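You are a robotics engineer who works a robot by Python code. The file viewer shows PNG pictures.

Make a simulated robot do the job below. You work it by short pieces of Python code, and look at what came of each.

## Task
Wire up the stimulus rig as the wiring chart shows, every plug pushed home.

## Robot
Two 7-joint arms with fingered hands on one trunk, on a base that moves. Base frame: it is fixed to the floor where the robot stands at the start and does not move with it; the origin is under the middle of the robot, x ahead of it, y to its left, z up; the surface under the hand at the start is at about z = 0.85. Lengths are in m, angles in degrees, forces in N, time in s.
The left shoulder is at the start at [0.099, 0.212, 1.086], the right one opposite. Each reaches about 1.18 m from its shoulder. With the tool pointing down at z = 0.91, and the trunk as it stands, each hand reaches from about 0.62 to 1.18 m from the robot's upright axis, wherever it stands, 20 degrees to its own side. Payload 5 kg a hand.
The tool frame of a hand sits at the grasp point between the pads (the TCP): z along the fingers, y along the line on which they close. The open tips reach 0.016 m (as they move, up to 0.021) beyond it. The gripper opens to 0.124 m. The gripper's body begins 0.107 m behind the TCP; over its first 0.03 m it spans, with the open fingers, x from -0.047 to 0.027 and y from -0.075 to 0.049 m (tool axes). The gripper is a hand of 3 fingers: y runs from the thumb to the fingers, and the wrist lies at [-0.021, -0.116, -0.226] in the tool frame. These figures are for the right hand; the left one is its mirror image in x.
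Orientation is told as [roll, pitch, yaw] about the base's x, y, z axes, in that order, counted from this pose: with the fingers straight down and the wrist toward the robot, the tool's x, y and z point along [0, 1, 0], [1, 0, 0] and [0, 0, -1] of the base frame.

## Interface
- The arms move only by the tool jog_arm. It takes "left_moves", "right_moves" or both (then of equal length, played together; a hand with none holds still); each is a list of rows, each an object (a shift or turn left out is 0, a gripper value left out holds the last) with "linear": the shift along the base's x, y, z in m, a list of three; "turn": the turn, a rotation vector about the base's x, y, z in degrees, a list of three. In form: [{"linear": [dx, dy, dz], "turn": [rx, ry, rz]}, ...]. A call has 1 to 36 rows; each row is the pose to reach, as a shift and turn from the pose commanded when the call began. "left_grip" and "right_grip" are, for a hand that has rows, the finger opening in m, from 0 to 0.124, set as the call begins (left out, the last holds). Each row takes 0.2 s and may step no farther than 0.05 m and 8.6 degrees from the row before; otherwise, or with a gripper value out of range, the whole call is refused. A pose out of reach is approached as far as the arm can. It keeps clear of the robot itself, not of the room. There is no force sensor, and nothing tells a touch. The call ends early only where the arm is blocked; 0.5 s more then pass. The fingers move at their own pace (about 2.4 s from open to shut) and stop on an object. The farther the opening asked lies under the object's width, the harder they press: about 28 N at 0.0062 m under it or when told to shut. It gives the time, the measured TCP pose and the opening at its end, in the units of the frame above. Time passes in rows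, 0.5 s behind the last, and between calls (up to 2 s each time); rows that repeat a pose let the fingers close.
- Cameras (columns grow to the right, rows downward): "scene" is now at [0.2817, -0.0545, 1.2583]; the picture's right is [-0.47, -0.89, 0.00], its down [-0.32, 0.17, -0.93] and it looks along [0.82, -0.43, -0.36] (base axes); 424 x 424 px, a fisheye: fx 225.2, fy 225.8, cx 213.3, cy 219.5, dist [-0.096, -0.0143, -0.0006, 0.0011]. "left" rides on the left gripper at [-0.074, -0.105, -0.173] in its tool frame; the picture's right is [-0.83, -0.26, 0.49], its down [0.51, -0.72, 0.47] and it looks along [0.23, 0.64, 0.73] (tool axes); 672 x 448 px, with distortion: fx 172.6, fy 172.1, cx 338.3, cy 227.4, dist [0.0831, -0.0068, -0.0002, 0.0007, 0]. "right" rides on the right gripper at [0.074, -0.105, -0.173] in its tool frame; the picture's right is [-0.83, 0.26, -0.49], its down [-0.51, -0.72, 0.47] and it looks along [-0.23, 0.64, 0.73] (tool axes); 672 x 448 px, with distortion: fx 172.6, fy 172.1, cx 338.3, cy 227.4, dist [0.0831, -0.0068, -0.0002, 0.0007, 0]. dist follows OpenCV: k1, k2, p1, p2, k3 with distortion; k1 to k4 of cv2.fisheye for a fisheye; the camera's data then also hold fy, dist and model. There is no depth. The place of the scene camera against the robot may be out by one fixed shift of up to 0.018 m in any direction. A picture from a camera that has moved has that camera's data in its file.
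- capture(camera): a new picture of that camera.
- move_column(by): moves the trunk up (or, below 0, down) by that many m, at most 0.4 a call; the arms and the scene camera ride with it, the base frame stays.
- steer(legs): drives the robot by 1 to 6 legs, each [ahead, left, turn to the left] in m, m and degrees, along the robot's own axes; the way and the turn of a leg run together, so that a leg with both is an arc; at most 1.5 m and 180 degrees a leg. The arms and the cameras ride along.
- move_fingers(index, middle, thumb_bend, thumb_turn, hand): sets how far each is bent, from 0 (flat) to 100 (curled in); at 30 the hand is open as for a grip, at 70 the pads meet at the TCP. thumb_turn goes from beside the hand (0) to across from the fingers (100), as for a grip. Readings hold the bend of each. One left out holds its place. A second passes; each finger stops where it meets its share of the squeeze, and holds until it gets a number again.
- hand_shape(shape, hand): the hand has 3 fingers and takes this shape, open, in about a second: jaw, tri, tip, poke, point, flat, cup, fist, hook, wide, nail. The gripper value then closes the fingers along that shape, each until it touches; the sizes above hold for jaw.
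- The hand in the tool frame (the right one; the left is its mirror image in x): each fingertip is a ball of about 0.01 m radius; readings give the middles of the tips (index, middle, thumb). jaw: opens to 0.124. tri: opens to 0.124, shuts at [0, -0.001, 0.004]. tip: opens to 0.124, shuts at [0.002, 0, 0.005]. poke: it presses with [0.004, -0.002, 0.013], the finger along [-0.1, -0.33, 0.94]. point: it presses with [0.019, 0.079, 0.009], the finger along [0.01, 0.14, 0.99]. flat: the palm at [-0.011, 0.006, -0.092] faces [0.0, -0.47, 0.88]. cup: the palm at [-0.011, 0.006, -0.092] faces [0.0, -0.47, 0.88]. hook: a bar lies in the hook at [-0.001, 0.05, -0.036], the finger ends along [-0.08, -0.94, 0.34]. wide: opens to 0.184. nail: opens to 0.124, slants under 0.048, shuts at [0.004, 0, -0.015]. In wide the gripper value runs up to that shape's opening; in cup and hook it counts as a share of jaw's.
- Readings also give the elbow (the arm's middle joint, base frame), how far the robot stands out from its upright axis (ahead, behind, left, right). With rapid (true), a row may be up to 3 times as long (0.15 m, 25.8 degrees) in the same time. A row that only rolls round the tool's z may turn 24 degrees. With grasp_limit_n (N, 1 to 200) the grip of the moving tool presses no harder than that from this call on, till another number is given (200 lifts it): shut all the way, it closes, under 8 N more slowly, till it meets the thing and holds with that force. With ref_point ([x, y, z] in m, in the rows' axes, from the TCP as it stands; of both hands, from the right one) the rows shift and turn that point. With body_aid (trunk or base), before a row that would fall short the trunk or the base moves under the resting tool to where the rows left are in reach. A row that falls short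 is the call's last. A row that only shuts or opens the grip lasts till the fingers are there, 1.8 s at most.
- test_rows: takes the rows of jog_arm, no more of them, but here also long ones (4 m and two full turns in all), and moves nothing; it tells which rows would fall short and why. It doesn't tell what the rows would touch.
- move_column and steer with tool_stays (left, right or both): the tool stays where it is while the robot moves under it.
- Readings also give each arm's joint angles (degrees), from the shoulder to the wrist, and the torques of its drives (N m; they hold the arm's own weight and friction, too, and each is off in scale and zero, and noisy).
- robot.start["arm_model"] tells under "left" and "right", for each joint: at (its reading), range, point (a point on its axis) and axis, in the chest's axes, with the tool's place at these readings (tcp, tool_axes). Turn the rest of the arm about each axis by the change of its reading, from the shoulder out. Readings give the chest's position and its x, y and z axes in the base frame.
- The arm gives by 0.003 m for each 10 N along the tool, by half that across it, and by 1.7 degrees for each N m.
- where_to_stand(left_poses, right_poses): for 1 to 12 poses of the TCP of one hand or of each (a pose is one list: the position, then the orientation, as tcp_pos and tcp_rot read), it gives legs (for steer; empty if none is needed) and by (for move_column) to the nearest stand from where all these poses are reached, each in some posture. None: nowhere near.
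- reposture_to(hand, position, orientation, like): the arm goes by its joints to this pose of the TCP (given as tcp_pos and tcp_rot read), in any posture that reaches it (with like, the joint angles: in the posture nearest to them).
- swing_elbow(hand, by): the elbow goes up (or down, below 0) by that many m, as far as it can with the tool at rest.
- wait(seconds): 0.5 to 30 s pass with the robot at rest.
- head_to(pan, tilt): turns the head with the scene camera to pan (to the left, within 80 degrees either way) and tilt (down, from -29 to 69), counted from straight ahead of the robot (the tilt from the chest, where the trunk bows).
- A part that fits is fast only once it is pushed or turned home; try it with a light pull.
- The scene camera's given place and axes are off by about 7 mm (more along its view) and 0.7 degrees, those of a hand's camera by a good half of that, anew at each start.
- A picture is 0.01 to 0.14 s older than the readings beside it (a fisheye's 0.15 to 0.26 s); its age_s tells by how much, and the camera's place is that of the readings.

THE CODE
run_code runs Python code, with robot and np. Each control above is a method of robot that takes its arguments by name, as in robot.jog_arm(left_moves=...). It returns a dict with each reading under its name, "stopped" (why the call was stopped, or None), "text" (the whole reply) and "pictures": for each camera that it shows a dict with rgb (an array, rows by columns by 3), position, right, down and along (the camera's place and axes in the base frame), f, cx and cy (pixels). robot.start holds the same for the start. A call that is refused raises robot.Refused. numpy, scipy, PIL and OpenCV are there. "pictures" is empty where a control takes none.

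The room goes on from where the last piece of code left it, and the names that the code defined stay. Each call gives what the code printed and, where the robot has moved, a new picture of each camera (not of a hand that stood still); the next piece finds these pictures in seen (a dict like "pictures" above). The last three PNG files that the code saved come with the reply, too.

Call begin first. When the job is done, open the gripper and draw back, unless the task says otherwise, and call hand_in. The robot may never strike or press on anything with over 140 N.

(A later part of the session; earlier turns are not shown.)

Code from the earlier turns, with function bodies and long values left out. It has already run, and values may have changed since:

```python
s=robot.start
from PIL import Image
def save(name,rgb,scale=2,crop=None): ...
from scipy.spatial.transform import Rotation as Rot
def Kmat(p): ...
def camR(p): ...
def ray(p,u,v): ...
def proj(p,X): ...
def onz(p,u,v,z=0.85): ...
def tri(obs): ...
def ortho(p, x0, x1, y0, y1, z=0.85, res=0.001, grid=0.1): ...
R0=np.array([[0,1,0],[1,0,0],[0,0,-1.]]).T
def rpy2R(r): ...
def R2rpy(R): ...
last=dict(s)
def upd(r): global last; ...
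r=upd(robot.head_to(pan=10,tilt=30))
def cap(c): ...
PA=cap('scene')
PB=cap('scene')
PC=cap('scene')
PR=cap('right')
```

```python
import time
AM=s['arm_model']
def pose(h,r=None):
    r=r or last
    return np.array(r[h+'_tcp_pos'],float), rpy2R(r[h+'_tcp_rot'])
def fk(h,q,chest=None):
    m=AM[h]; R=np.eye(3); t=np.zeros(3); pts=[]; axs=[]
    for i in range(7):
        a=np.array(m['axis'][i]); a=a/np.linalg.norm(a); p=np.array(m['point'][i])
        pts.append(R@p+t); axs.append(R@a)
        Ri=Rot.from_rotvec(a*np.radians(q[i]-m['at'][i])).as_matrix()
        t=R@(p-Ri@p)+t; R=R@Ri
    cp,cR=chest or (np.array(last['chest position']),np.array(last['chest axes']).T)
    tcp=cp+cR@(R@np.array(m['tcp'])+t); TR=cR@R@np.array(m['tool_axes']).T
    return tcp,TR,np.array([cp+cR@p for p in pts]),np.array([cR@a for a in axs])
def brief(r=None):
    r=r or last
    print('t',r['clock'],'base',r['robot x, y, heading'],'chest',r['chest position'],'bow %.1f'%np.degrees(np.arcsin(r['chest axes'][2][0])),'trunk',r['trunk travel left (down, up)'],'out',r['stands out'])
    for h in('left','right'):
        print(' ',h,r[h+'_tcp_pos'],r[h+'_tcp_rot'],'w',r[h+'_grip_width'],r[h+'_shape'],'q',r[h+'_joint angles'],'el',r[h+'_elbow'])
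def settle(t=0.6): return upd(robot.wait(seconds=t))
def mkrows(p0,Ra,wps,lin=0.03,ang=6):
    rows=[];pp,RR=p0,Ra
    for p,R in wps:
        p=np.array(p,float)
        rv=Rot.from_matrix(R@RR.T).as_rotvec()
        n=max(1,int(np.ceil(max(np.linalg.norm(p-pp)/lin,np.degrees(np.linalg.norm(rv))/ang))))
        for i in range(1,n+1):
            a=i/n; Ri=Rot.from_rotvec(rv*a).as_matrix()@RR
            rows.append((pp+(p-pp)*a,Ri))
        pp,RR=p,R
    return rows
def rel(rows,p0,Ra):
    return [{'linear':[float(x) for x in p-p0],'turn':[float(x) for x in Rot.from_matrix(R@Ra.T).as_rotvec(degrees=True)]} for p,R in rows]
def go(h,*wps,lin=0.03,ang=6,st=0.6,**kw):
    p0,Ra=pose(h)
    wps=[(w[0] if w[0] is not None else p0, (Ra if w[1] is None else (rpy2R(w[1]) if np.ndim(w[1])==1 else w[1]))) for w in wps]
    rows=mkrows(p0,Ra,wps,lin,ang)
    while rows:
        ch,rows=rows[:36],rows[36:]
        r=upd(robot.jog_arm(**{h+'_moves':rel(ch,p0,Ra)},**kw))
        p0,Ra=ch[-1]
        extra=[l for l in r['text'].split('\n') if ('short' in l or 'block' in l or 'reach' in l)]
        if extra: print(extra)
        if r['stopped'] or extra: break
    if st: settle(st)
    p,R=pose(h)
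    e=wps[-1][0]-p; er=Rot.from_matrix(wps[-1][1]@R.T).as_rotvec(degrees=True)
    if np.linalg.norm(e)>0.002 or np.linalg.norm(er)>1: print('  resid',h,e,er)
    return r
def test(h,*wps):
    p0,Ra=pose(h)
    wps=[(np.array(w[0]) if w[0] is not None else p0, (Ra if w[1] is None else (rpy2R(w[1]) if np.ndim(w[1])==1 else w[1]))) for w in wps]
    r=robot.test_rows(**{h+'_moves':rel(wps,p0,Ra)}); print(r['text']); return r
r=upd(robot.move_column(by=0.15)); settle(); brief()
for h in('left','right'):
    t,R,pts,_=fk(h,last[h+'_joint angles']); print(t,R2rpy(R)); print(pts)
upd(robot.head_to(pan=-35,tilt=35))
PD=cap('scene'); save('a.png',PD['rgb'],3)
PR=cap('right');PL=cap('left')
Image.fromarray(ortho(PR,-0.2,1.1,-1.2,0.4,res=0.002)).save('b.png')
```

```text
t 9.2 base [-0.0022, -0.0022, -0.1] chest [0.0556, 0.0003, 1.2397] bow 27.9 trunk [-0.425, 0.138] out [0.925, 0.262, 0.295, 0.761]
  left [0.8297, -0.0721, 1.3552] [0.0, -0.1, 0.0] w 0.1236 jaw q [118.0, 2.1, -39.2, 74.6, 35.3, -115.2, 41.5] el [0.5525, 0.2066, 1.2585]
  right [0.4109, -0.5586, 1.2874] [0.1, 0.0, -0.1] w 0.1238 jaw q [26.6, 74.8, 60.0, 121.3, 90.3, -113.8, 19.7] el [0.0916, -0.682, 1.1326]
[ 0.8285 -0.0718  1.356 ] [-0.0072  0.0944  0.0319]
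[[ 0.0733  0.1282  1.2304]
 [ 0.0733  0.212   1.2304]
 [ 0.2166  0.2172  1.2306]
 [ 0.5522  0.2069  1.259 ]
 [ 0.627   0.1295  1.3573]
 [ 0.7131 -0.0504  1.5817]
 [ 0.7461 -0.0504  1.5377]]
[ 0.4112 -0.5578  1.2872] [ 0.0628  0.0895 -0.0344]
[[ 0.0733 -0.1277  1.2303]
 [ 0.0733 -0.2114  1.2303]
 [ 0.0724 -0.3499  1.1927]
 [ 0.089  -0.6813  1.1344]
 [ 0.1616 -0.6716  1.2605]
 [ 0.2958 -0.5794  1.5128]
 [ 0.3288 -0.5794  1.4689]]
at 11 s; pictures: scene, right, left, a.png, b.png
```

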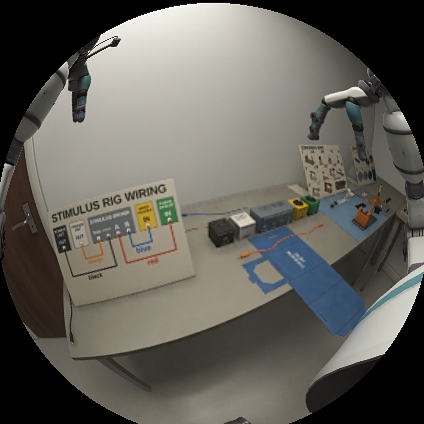

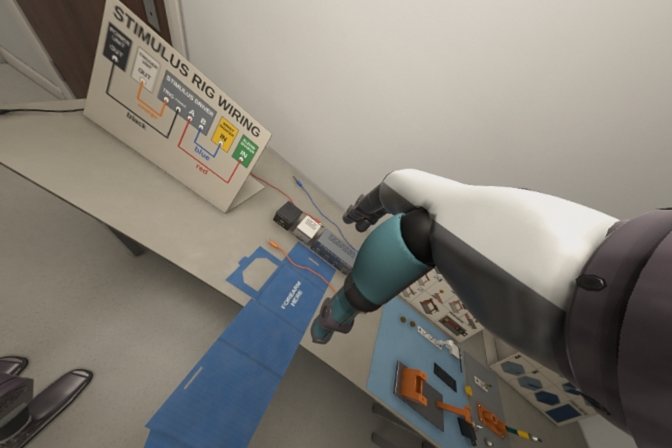

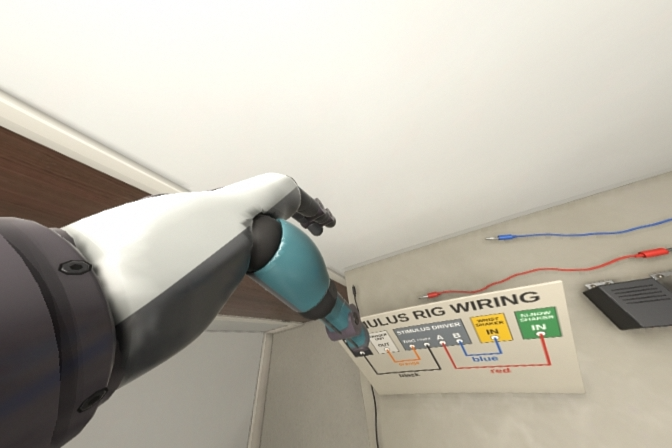

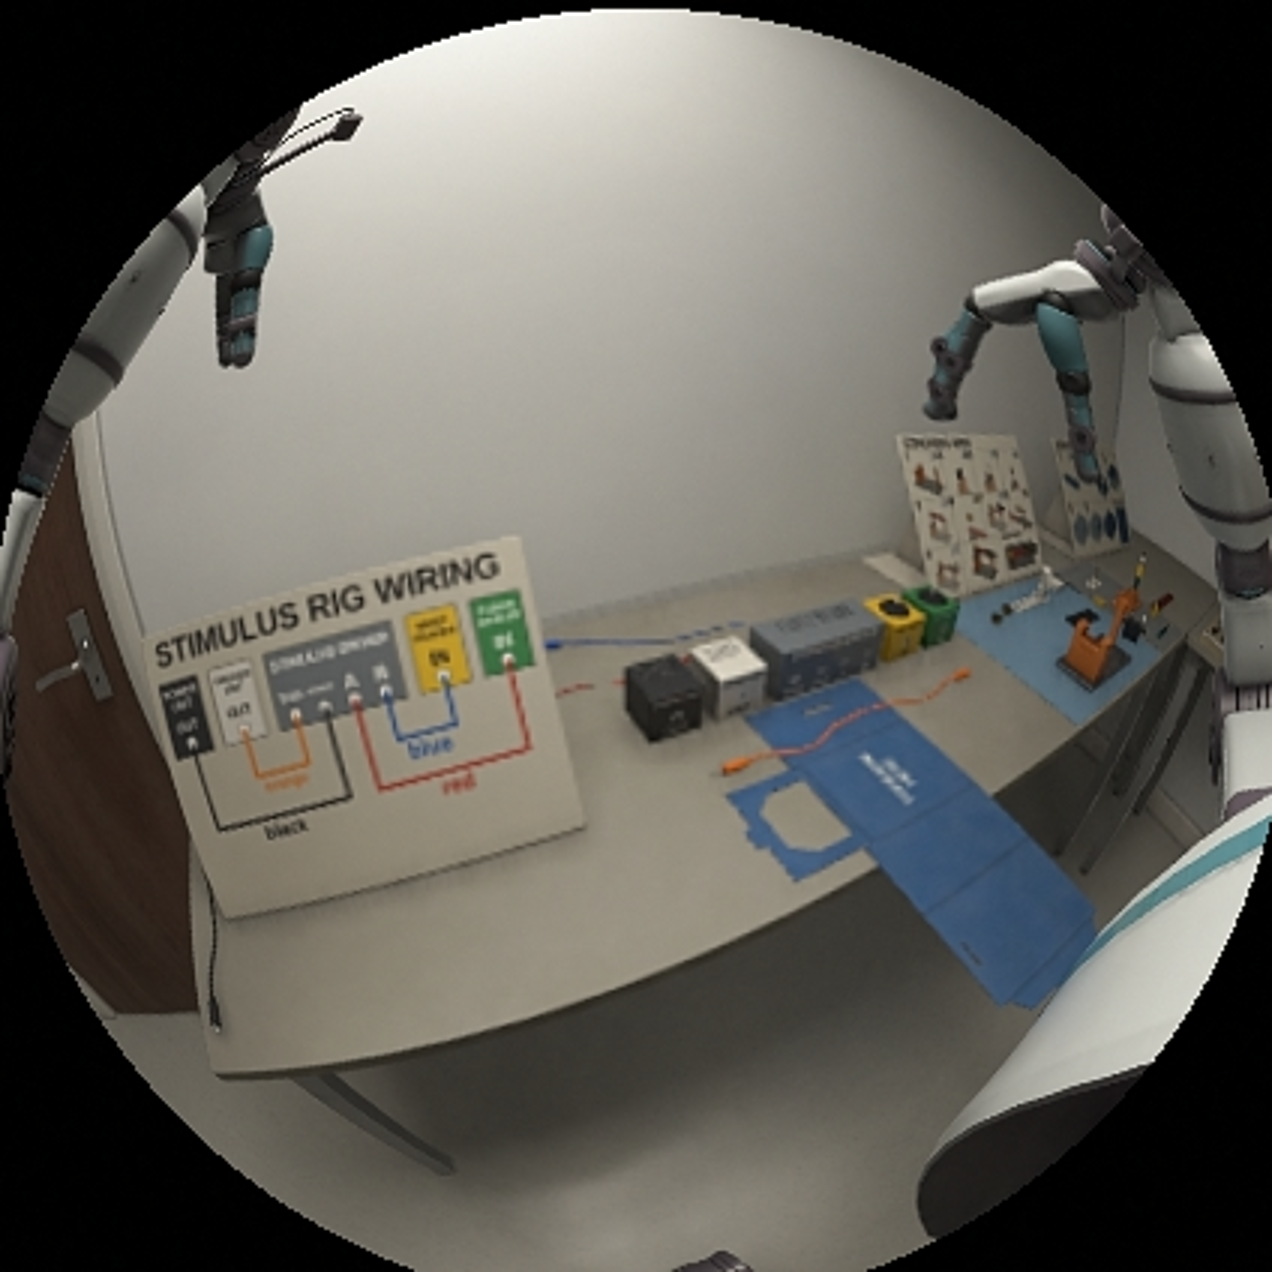

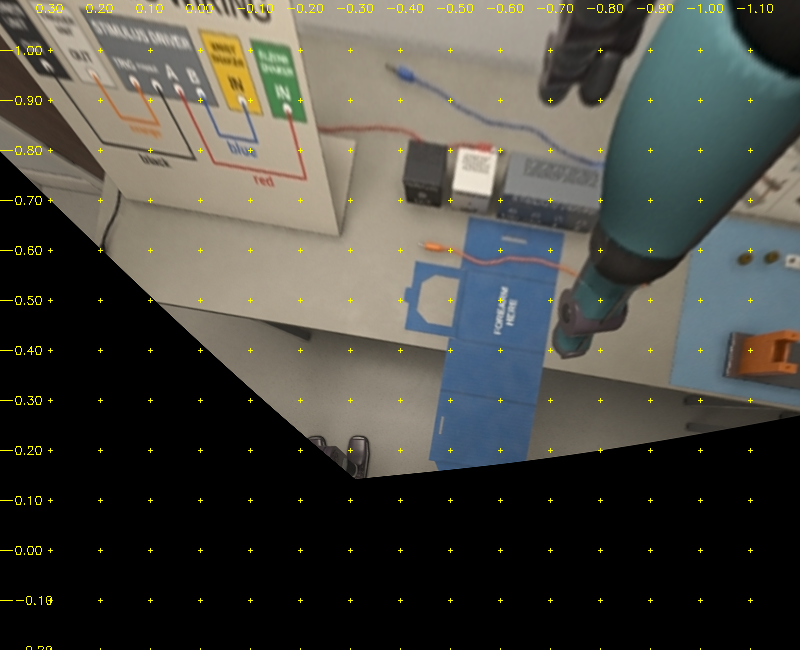

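```python
Image.fromarray(ortho(PL,0.4,1.2,-0.9,0.4,res=0.001)).save('a.png')
test('right',([0.62,-0.75,1.15],[0,0,0]))
go('right',([0.62,-0.80,1.15],[0,0,-9]))
brief()
PR1=cap('right')
Image.fromarray(ortho(PR1,0.3,1.1,-1.2,-0.1,res=0.001)).save('b.png')
```

```text
every row is in reach
right fingertips at the last pose, as now bent (base frame): [[0.692, -0.741, 1.146], [0.693, -0.766, 1.145], [0.549, -0.75, 1.148]]
  resid right [ 0.      0.0009 -0.0021] [ 0.1976 -0.0311 -0.1   ]
t 14.1 base [-0.0022, -0.0022, -0.1] chest [0.0568, -0.0008, 1.2395] bow 27.9 trunk [-0.425, 0.138] out [0.925, 0.262, 0.295, 0.866]
  left [0.8292, -0.0724, 1.3564] [0.0, -0.1, 0.0] w 0.1236 jaw q [118.0, 2.1, -39.2, 74.7, 35.3, -115.1, 41.5] el [0.5525, 0.2066, 1.2585]
  right [0.62, -0.8009, 1.1521] [-0.2, 0.0, -8.9] w 0.1239 jaw q [15.3, 87.5, 34.1, 81.4, 85.1, -74.0, -1.9] el [0.1011, -0.6905, 1.2223]
at 14 s; pictures: scene, right, a.png, b.png
```

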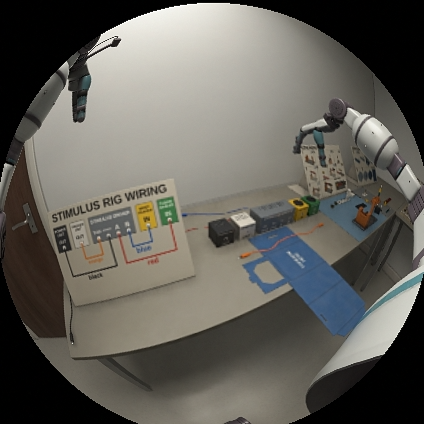

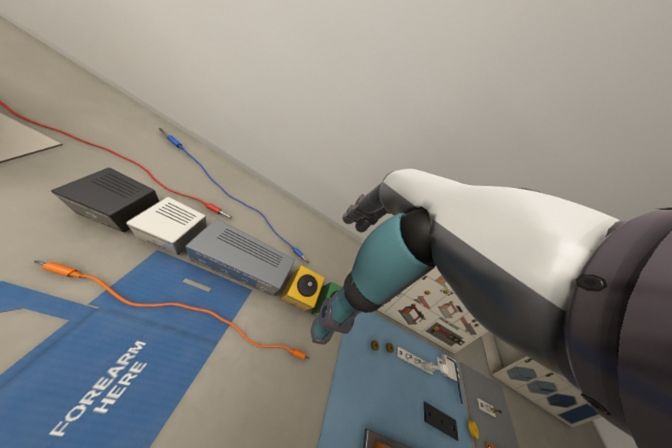

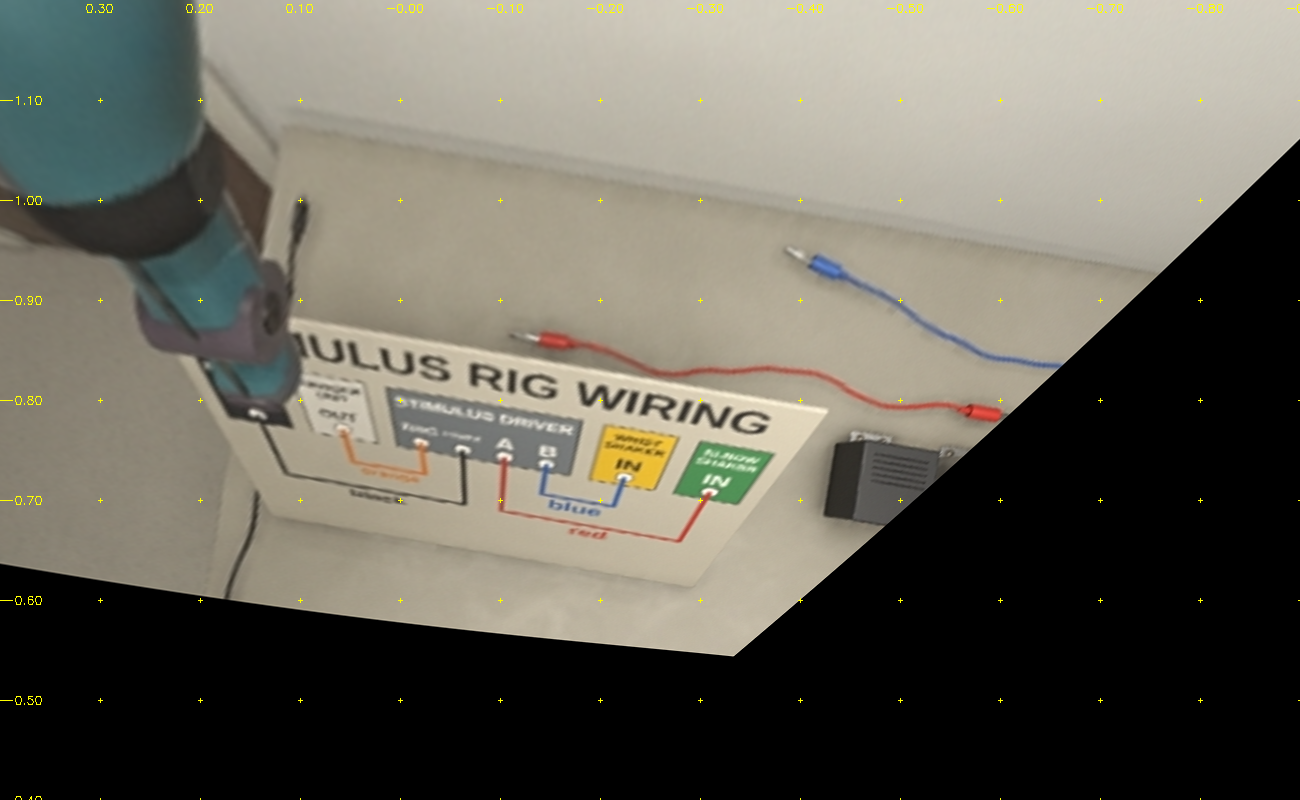

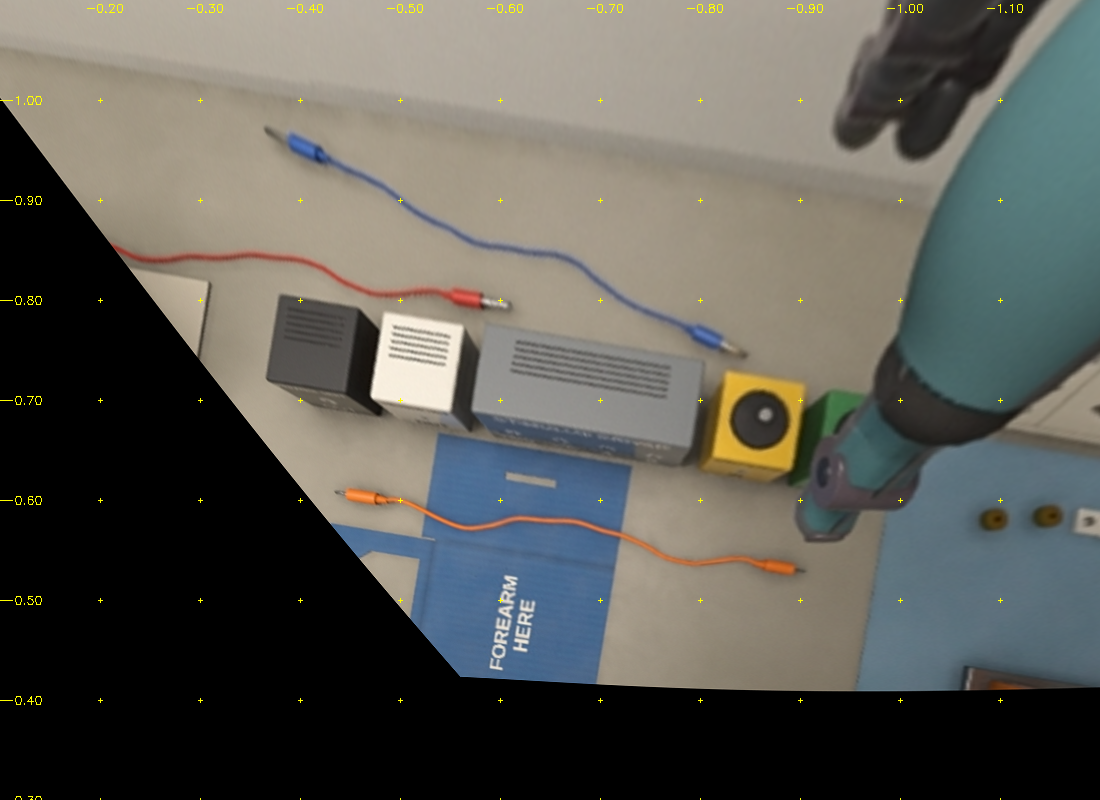

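```python
TH=np.radians(-9.0)
U=np.array([np.cos(TH),np.sin(TH),0]);V=np.array([-np.sin(TH),np.cos(TH),0]);Z=np.array([0,0,1.])
RT=np.array([U,V,Z]).T
def T2B(p): return RT@np.array(p,float)
def B2T(p): return np.array(p,float)@RT
print('wall',B2T([1.07,0.11,.85]),B2T([0.95,-0.7,.85]),'chart',B2T([0.635,-0.282,.85]),B2T([0.783,-0.309,1.116]),B2T([0.705,0.14,.85]))
print('boxes',B2T([0.69,-0.42,.85]),B2T([0.62,-0.96,.85]),'edge',B2T([0.52,0.22,.85]),B2T([0.40,-0.5,.85]), 'sheet',B2T([0.14,-0.55,.85]))
def sdbox(P,lo,hi):
    lo=np.array(lo);hi=np.array(hi);q=np.abs(P-(lo+hi)/2)-(hi-lo)/2
    return np.linalg.norm(np.maximum(q,0),axis=1)+np.minimum(q.max(1),0)
def env(P):
    T=B2T(P); d={}
    d['table']=sdbox(T,[0.47,-2.0,0.82],[1.06,0.31,0.85])
    d['sheet']=sdbox(T,[0.21,-0.62,0.845],[0.5,-0.42,0.853])
    d['wall']=1.045-T[:,0]
    d['boxes']=sdbox(T,[0.745,-0.87,0.85],[0.84,-0.30,0.92])
    a=np.array([0.671,0.85]);b=np.array([0.825,1.118]);q=T[:,[0,2]]-a;t=np.clip(q@(b-a)/((b-a)@(b-a)),0,1)
    dd=np.linalg.norm(q-t[:,None]*(b-a),axis=1); dv=np.maximum(np.abs(T[:,1]-0.034)-0.216,0)
    d['chart']=np.hypot(dd,dv)
    d['stuff']=np.minimum(sdbox(T,[0.5,-1.6,0.85],[0.75,-0.95,1.0]),sdbox(T,[0.75,-1.6,0.85],[1.05,-0.93,1.15]))
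    return d
def spheres(h,q,chest=None):
    t,R,pts,ax=fk(h,q,chest); m=np.array([1,1,1.]) if h=='right' else np.array([-1,1,1.]); S=[]
    def seg(n,a,b,r1,r2,k=5):
        for s_ in np.linspace(0,1,k): S.append((n,a+(b-a)*s_,r1+(r2-r1)*s_))
    seg('upper',pts[1],pts[3],0.075,0.06); seg('fore',pts[3],pts[4],0.06,0.06,3)
    mid=pts[4]+(pts[5]-pts[4])*0.45
    seg('fore',pts[4],mid,0.06,0.085,3); seg('fore',mid,pts[5],0.085,0.055,3)
    tl=lambda x:t+R@(np.array(x)*m)
    seg('wrist',pts[5],tl([-0.015,-0.05,-0.14]),0.055,0.045,4)
    seg('palm',tl([-0.01,-0.04,-0.125]),tl([-0.005,0.03,-0.09]),0.035,0.03,3)
    seg('cam',tl([0.074,-0.105,-0.173]),tl([0.0,-0.09,-0.19]),0.022,0.015,3)
    return S
def clear(h,q,chest=None):
    S=spheres(h,q,chest);P=np.array([x[1] for x in S]);r=np.array([x[2] for x in S]);best=(9,)
    for k,d in env(P).items():
        i=np.argmin(d-r)
        if (d-r)[i]<best[0]: best=(round(float((d-r)[i]),3),S[i][0],k)
    return best
def armgap(ql,qr,chest=None):
    A=spheres('left',ql,chest);B=spheres('right',qr,chest)
    return min((round(float(np.linalg.norm(a[1]-b[1])-a[2]-b[2]),3),a[0],b[0]) for a in A for b in B)
def ik(h,p,R,q0,chest=None,it=30):
    q=np.array(q0,float);rg=np.array(AM[h]['range'])
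    for _ in range(it):
        t,TR,pts,ax=fk(h,q,chest)
        e=np.r_[p-t,0.3*Rot.from_matrix(R@TR.T).as_rotvec()]
        if np.linalg.norm(e)<2e-4: break
        J=np.vstack([np.cross(ax,t-pts).T,0.3*ax.T]); w=np.ones(7)
        for _k in range(3):
            Jw=J*w; dq=np.degrees(w*(Jw.T@np.linalg.solve(Jw@Jw.T+1e-4*np.eye(6),e)))
            bad=((q+dq<rg[:,0])|(q+dq>rg[:,1]))&(w>0.01)
            if not bad.any(): break
            w[bad]=1e-3
        dq*=min(1,20/max(np.abs(dq).max(),1e-9))
        q=np.clip(q+dq,rg[:,0],rg[:,1])
    return q,np.linalg.norm(e)
def sim(h,*wps,q0=None,chest=None,verbose=True):
    q=np.array(q0 if q0 is not None else last[h+'_joint angles'],float); p0,Ra=fk(h,q,chest)[:2]
    o='left' if h=='right' else 'right'
    for w in wps:
        w=(np.array(w[0]) if w[0] is not None else p0,(Ra if w[1] is None else (rpy2R(w[1]) if np.ndim(w[1])==1 else w[1])))
        worst=(9,);em=0;gap=(9,)
        for p,R in mkrows(p0,Ra,[w],0.04,8):
            q,e=ik(h,p,R,q,chest);em=max(em,e);worst=min(worst,clear(h,q,chest))
            if chest is None: gap=min(gap,armgap(*((q,last[o+'_joint angles']) if h=='left' else (last[o+'_joint angles'],q))))
        p0,Ra=w
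        if verbose: print(' sim err %.4f'%em,'clear',worst,'gap',gap,'q',np.round(q),'elbow',fk(h,q,chest)[2][3].round(2))
    return q
def tp(u,v,z): return T2B([u,v,z])
def trpy(r,p,y): return RT@rpy2R([r,p,y])
sim('right',(tp(0.72,-0.68,1.10),trpy(0,-45,0)),(tp(0.74,-0.68,1.02),trpy(0,-50,0)))
test('right',(tp(0.72,-0.68,1.10),trpy(0,-45,0)),(tp(0.74,-0.68,1.02),trpy(0,-50,0)))
```

```text
wall [1.0396 0.276  0.85  ] [ 1.0478 -0.5428  0.85  ] chart [ 0.6713 -0.1792  0.85  ] [ 0.8217 -0.1827  1.116 ] [0.6744 0.2486 0.85  ]
boxes [ 0.7472 -0.3069  0.85  ] [ 0.7625 -0.8512  0.85  ] edge [0.4792 0.2986 0.85  ] [ 0.4733 -0.4313  0.85  ] sheet [ 0.2243 -0.5213  0.85  ]
 sim err 0.0001 clear (0.039, 'upper', 'sheet') gap (0.273, 'upper', 'upper') q [ 19.  47.  52. 103.  69. -49. -19.] elbow [ 0.05 -0.58  0.92]
 sim err 0.0000 clear (-0.008, 'fore', 'sheet') gap (0.273, 'upper', 'upper') q [ 20.  40.  48.  99.  75. -40. -32.] elbow [ 0.05 -0.54  0.88]
every row is in reach
right fingertips at the last pose, as now bent (base frame): [[0.675, -0.785, 1.07], [0.673, -0.81, 1.07], [0.581, -0.779, 0.962]]
at 14 s; pictures: scene
```

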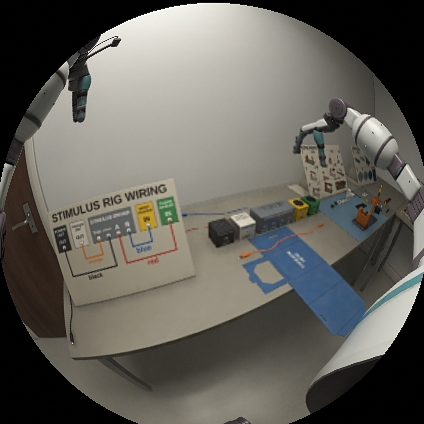

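```python
w=[([0.72,-0.45,1.22],[0,0,30]),([0.72,-0.40,1.22],[0,0,80])]
sim('right',*w); test('right',*w)
```

```text
sim err 0.0000 clear (0.205, 'palm', 'chart') gap (0.273, 'upper', 'upper') q [ -1. 114.  37.  95. 119. -57. -13.] elbow [ 0.2  -0.64  1.4 ]
 sim err 0.0000 clear (0.18, 'palm', 'chart') gap (0.262, 'cam', 'palm') q [-19. 121.  52.  81. 144. -78. -66.] elbow [ 0.29 -0.61  1.4 ]
every row is in reach
right fingertips at the last pose, as now bent (base frame): [[0.725, -0.327, 1.214], [0.749, -0.331, 1.213], [0.709, -0.47, 1.216]]
at 14 s; pictures: scene
```

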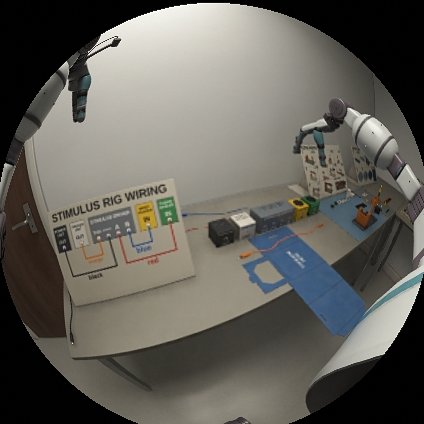

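```python
DB=[]  # all hand pictures with the tool pose, for calibration
def snap(h,tag=''):
    p=cap(h); p['tool']=pose(h) if h!='scene' else None; p['cam']=h; p['tag']=tag; DB.append(p); return p
go('right',w[0]); a=snap('right')
go('right',w[1]); b=snap('right'); brief()
save('a.png',a['rgb'],2);save('b.png',b['rgb'],2)
```

```text
resid right [-0.0006 -0.0027  0.0035] [-0.1863  0.1237  0.2998]
t 20.7 base [-0.0022, -0.0022, -0.1] chest [0.056, 0.0002, 1.2405] bow 27.9 trunk [-0.425, 0.138] out [0.925, 0.261, 0.295, 0.692]
  left [0.8299, -0.0711, 1.3565] [0.0, -0.1, 0.0] w 0.1236 jaw q [118.0, 2.1, -39.2, 74.7, 35.3, -115.1, 41.5] el [0.5525, 0.2066, 1.2585]
  right [0.7203, -0.4005, 1.2213] [-0.1, 0.1, 80.2] w 0.1239 jaw q [-18.8, 121.6, 52.0, 80.6, 144.3, -78.4, -66.9] el [0.2896, -0.6066, 1.4035]
at 21 s; pictures: scene, right, a.png, b.png
```

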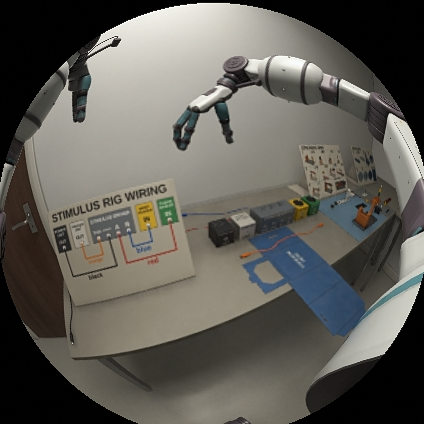

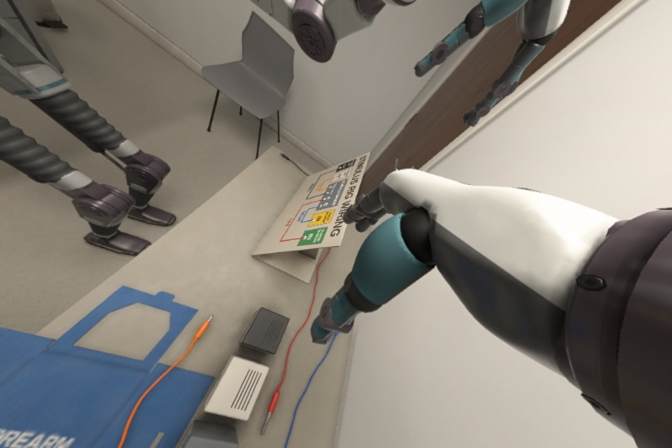

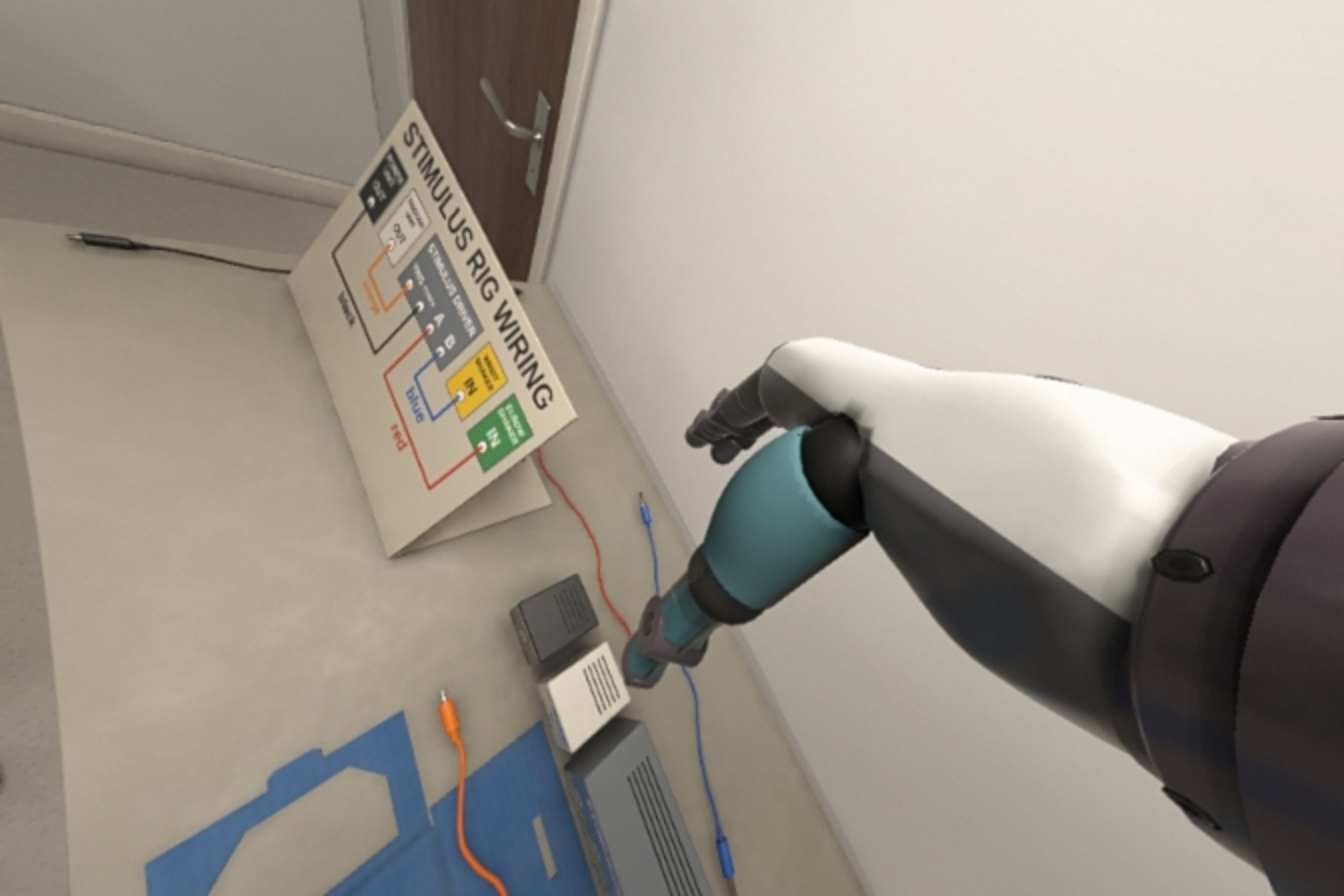

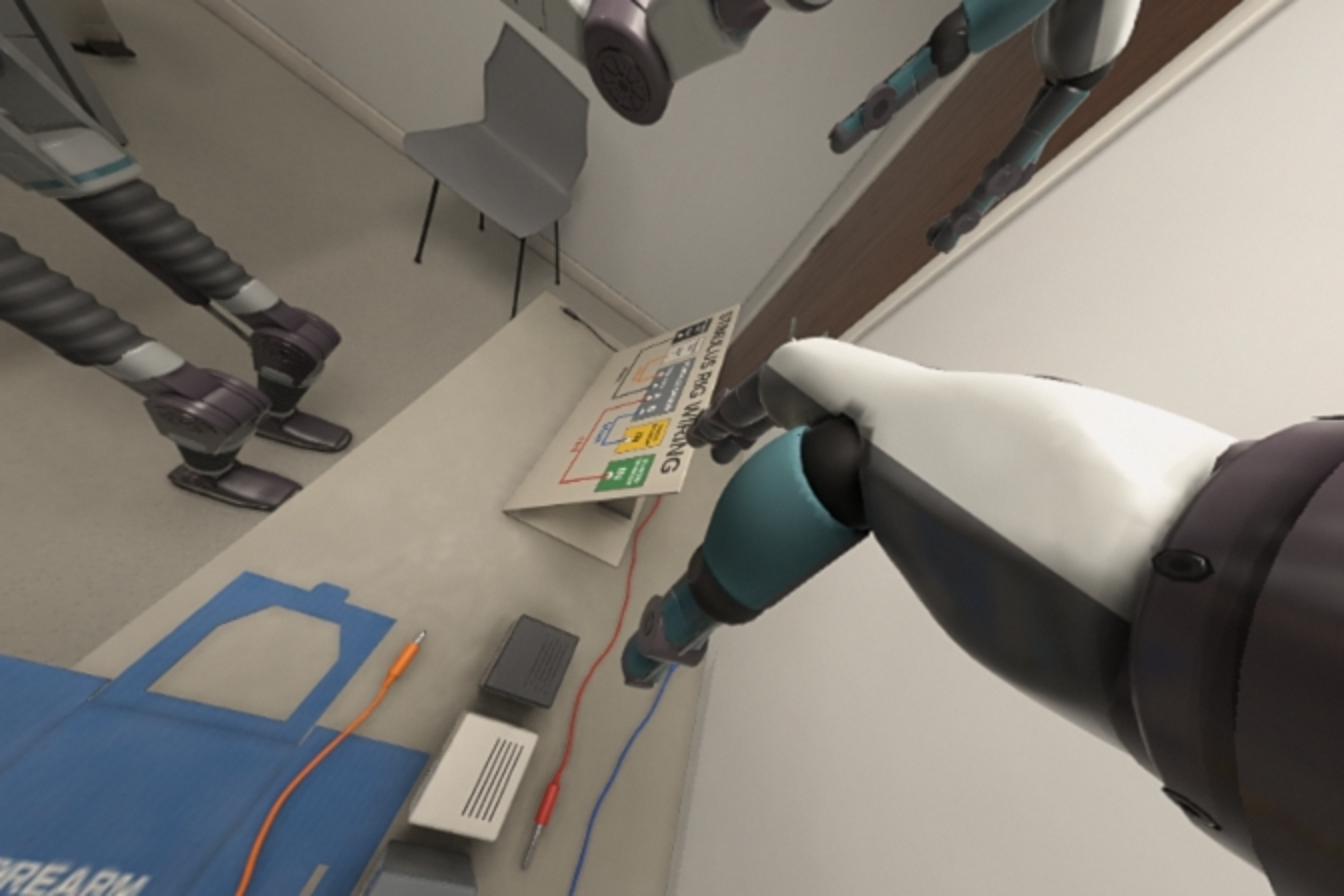

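```python
r=upd(robot.steer(legs=[[-0.13,0,-9],[0,-0.30,0]])); settle(); brief()
upd(robot.head_to(pan=-20,tilt=50)); a=snap('scene'); save('a.png',a['rgb'],2.5)
print(B2T([*last['robot x, y, heading'][:2],0]))
```

```text
t 25.2 base [-0.1784, -0.2834, -8.8] chest [-0.1196, -0.2936, 1.2397] bow 27.5 trunk [-0.425, 0.138] out [0.925, 0.262, 0.294, 0.693]
  left [0.6332, -0.4832, 1.3564] [0.0, 0.1, -8.8] w 0.1236 jaw q [118.0, 2.1, -39.2, 74.7, 35.3, -115.1, 41.5] el [0.4035, -0.1651, 1.2587]
  right [0.4747, -0.7937, 1.2218] [-0.1, 0.1, 71.3] w 0.1239 jaw q [-18.8, 121.5, 52.0, 80.5, 144.3, -78.4, -66.9] el [0.0143, -0.9285, 1.4044]
[-0.1319 -0.3078  0.    ]
at 26 s; pictures: scene, right, left, a.png
```

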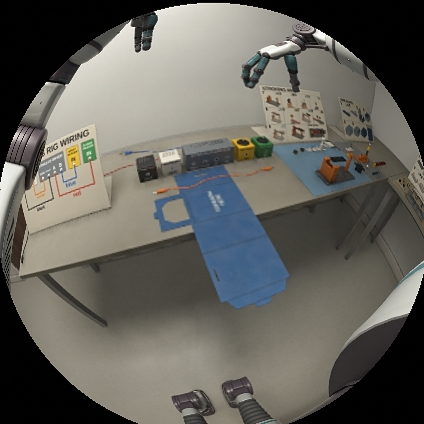

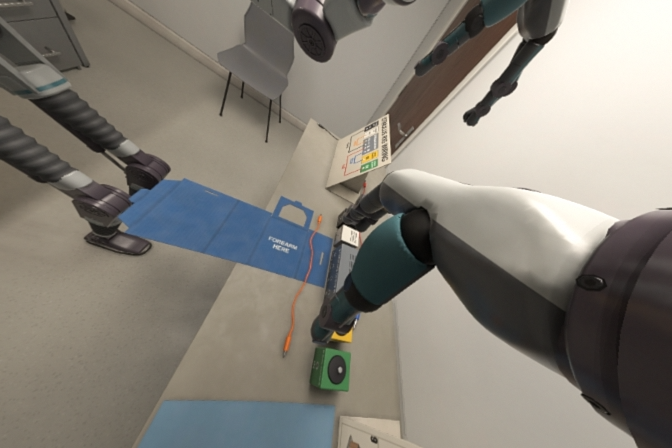

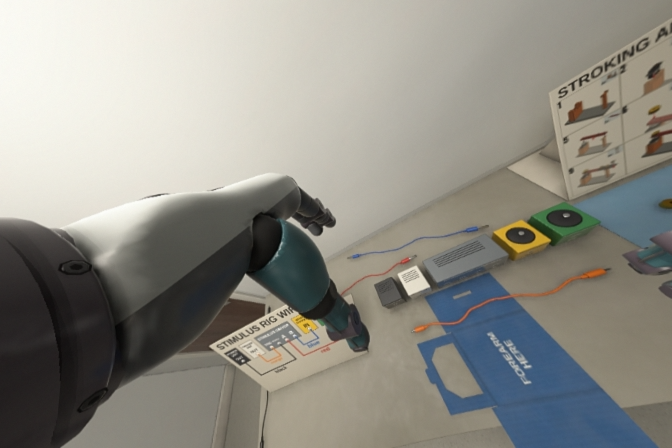

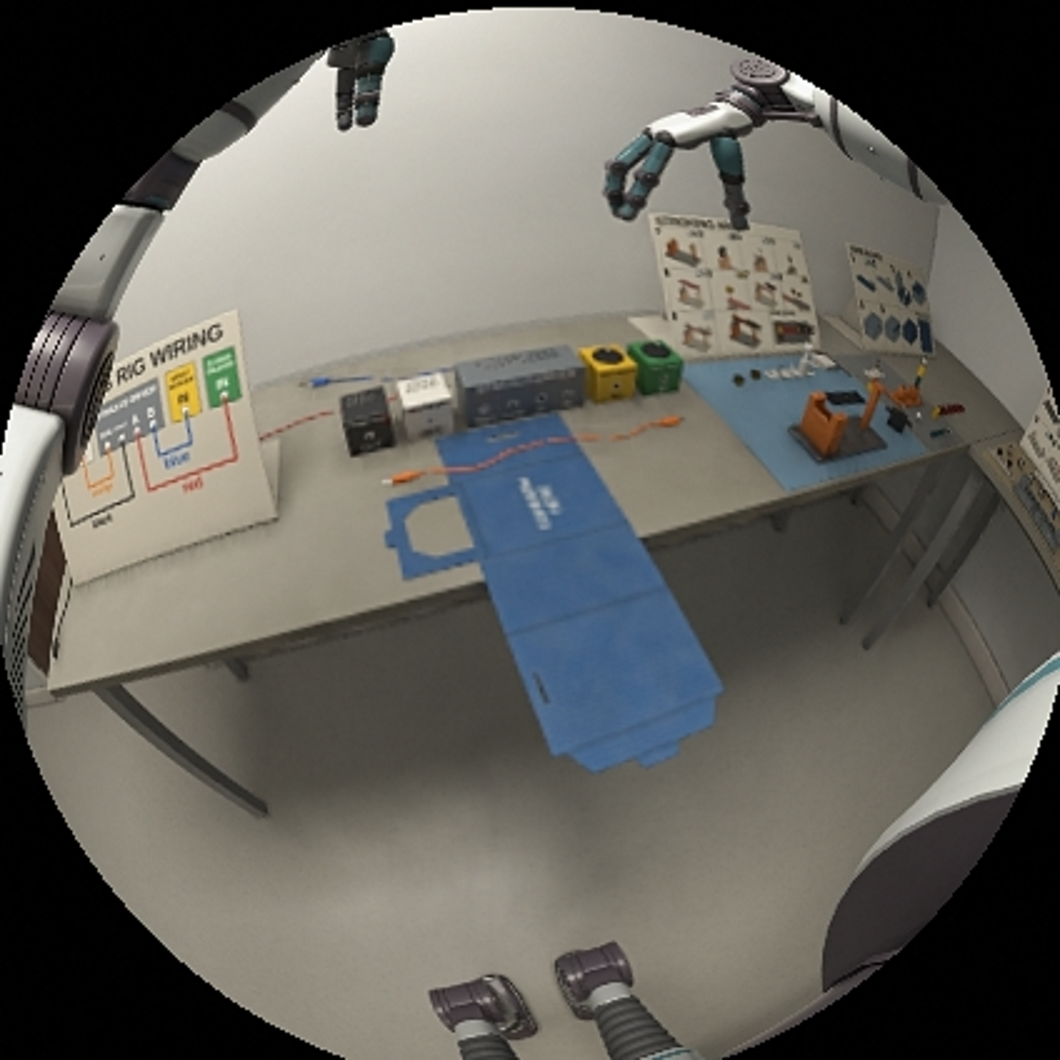

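```python
snap('left');snap('right')
r=upd(robot.steer(legs=[[0.04,-0.25,0]])); settle(); brief()
print(B2T([*last['robot x, y, heading'][:2],0]))
upd(robot.head_to(pan=0,tilt=35)); snap('left');snap('right')
def tpose(h):
    p,R=pose(h); return B2T(p).round(4), R2rpy(RT.T@R).round(1)
print(tpose('left'),tpose('right'))
def orthoT(p,u0,u1,v0,v1,z=0.85,res=0.001,grid=0.05):
    q=dict(p); 
    for k in('position','right','down','along'): q[k]=B2T(p[k])
    return ortho(q,u0,u1,v0,v1,z,res,grid)
w=[(tp(0.66,-0.80,1.15),trpy(0,-20,40)),(tp(0.76,-0.70,1.04),trpy(0,-40,10))]
sim('right',*w); test('right',*w)
```

```text
t 30.3 base [-0.173, -0.5367, -9.1] chest [-0.1197, -0.5458, 1.2398] bow 27.5 trunk [-0.425, 0.138] out [0.925, 0.262, 0.295, 0.692]
  left [0.6329, -0.7394, 1.3569] [0.0, 0.0, -9.2] w 0.1236 jaw q [118.0, 2.1, -39.2, 74.7, 35.3, -115.1, 41.5] el [0.4036, -0.4204, 1.2598]
  right [0.4731, -1.0482, 1.2208] [-0.1, 0.1, 71.1] w 0.1239 jaw q [-18.8, 121.5, 52.0, 80.5, 144.3, -78.4, -66.9] el [0.0155, -1.1795, 1.4021]
[-0.0869 -0.5572  0.    ]
(array([ 0.7402, -0.6299,  1.357 ]), array([ 0. ,  0. , -0.2])) (array([ 0.6308, -0.9601,  1.221 ]), array([-0.1,  0.1, 80.1]))
 sim err 0.0002 clear (0.141, 'palm', 'stuff') gap (0.232, 'palm', 'palm') q [ -8. 122.  32. 111. 121. -17. -11.] elbow [-0.02 -1.18  1.43]
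 sim err 0.1357 clear (0.066, 'wrist', 'stuff') gap (0.234, 'palm', 'palm') q [-27. 139.  26. 101. 116.  27.   5.] elbow [ 0.13 -1.11  1.42]
every row is in reach
right fingertips at the last pose, as now bent (base frame): [[0.698, -0.801, 1.083], [0.7, -0.826, 1.083], [0.587, -0.812, 0.992]]
at 32 s; pictures: scene, right, left
```

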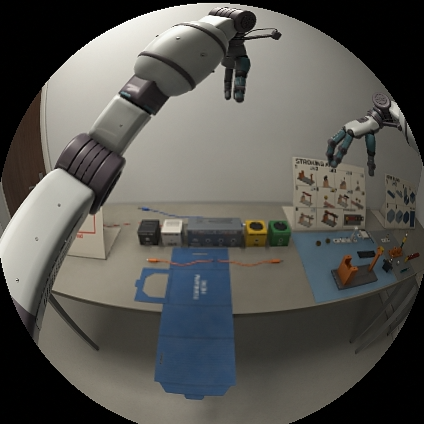

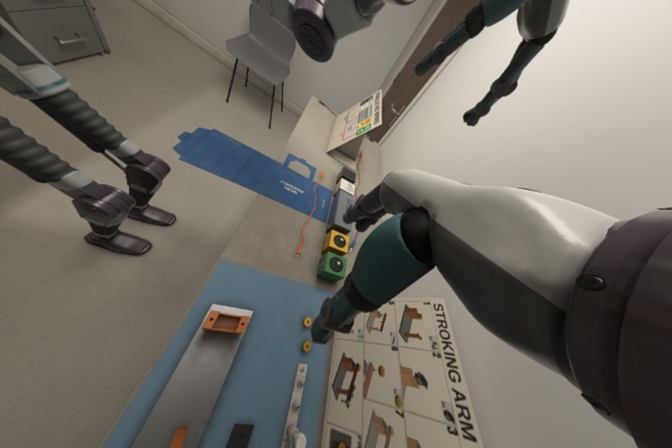

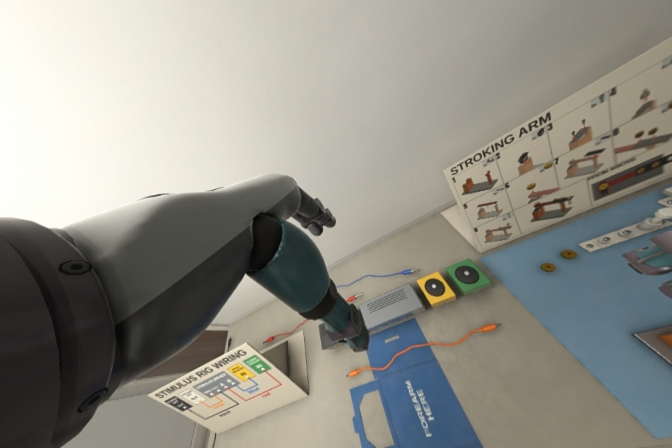

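```python
def Rz(a): return Rot.from_euler('z',a,degrees=True).as_matrix()
def Ry(a): return Rot.from_euler('y',a,degrees=True).as_matrix()
def Rx(a): return Rot.from_euler('x',a,degrees=True).as_matrix()
def side(h,tilt,yaw=0,roll=0):
    sg=1 if h=='right' else -1
    return RT@Rz(sg*yaw)@Ry(-tilt)@Rx(sg*roll)@rpy2R([0,0,sg*90])
_sph=spheres
def spheres(h,q,chest=None,fing=True):
    S=_sph(h,q,chest); t,R,_,_=fk(h,q,chest); m=np.array([1,1,1.]) if h=='right' else np.array([-1,1,1.])
    for x in([0.01,0.06,-0.05],[-0.018,0.06,-0.05],[0,-0.06,-0.06]): S.append(('knuckle',t+R@(np.array(x)*m),0.018))
    return S
CAMP={'right':np.array([0.074,-0.105,-0.173]),'left':np.array([-0.074,-0.105,-0.173])}
wl=[(tp(0.70,-0.40,1.25),side('left',20,-40)),(tp(0.72,-0.38,1.15),side('left',40,0))]
sim('left',*wl); test('left',*wl)
wr=[(tp(0.70,-0.80,1.15),side('right',20,0)),(tp(0.80,-0.68,1.03),side('right',65,10))]
sim('right',*wr); test('right',*wr)
print(B2T(wr[-1][0]+wr[-1][1]@CAMP['right']))
```

```text
sim err 0.0000 clear (0.232, 'knuckle', 'wall') gap (0.273, 'upper', 'upper') q [ 101.   30.  -32.  101.   59. -103.  -11.] elbow [ 0.38 -0.18  1.13]
 sim err 0.0000 clear (0.182, 'upper', 'table') gap (0.273, 'upper', 'upper') q [ 84.  38. -27. 105.  74. -81. -59.] elbow [ 0.31 -0.11  1.04]
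every row is in reach
left fingertips at the last pose, as now bent (base frame): [[0.637, -0.558, 1.141], [0.656, -0.562, 1.156], [0.664, -0.418, 1.148]]
 sim err 0.0000 clear (0.096, 'knuckle', 'stuff') gap (0.181, 'knuckle', 'palm') q [-27. 128.  56.  93. 138. -51. -75.] elbow [ 0.08 -1.15  1.4 ]
 sim err 0.0001 clear (0.094, 'knuckle', 'stuff') gap (0.191, 'knuckle', 'palm') q [ -54.  130.   69.   99.  121.   -4. -103.] elbow [ 0.14 -1.15  1.26]
every row is in reach
right fingertips at the last pose, as now bent (base frame): [[0.683, -0.726, 1.021], [0.694, -0.725, 1.043], [0.687, -0.869, 1.029]]
[ 0.633  -0.8161  1.036 ]
at 32 s; pictures: scene
```

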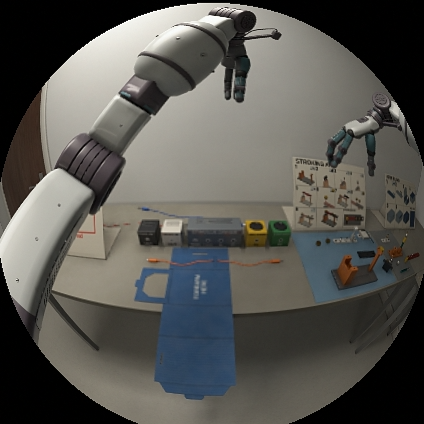

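```python
go('left',wl[0]); snap('left'); go('left',wl[1]); a=snap('left')
go('right',wr[0]); snap('right'); upd(robot.swing_elbow(hand='right',by=-0.25)); settle(); brief()
sim('right',wr[1])
save('a.png',a['rgb'],2)
```

```text
resid left [ 0.0003  0.0014 -0.0019] [ 0.0517 -0.0856 -0.2   ]
  resid left [-0.0005 -0.0011  0.0033] [ 0.1663 -0.2288  0.0003]
t 43.0 base [-0.1731, -0.5366, -9.1] chest [-0.1185, -0.5464, 1.2418] bow 27.3 trunk [-0.425, 0.138] out [0.84, 0.261, 0.644, 0.673]
  left [0.6527, -0.4876, 1.1474] [40.2, -0.1, -98.9] w 0.1236 jaw q [91.7, 47.2, -41.2, 104.6, 80.8, -69.3, -57.0] el [0.2988, -0.0569, 1.1066]
  right [0.5649, -0.8991, 1.15] [-20.0, 0.1, 80.9] w 0.1239 jaw q [-66.8, 125.4, 113.1, 92.7, 107.3, -72.6, -59.0] el [0.1083, -1.171, 1.223]
 sim err 0.0001 clear (0.083, 'fore', 'stuff') gap (0.193, 'knuckle', 'knuckle') q [-66. 128.  84.  99.  96. -12. -85.] elbow [ 0.13 -1.16  1.21]
at 43 s; pictures: scene, right, left, a.png
```

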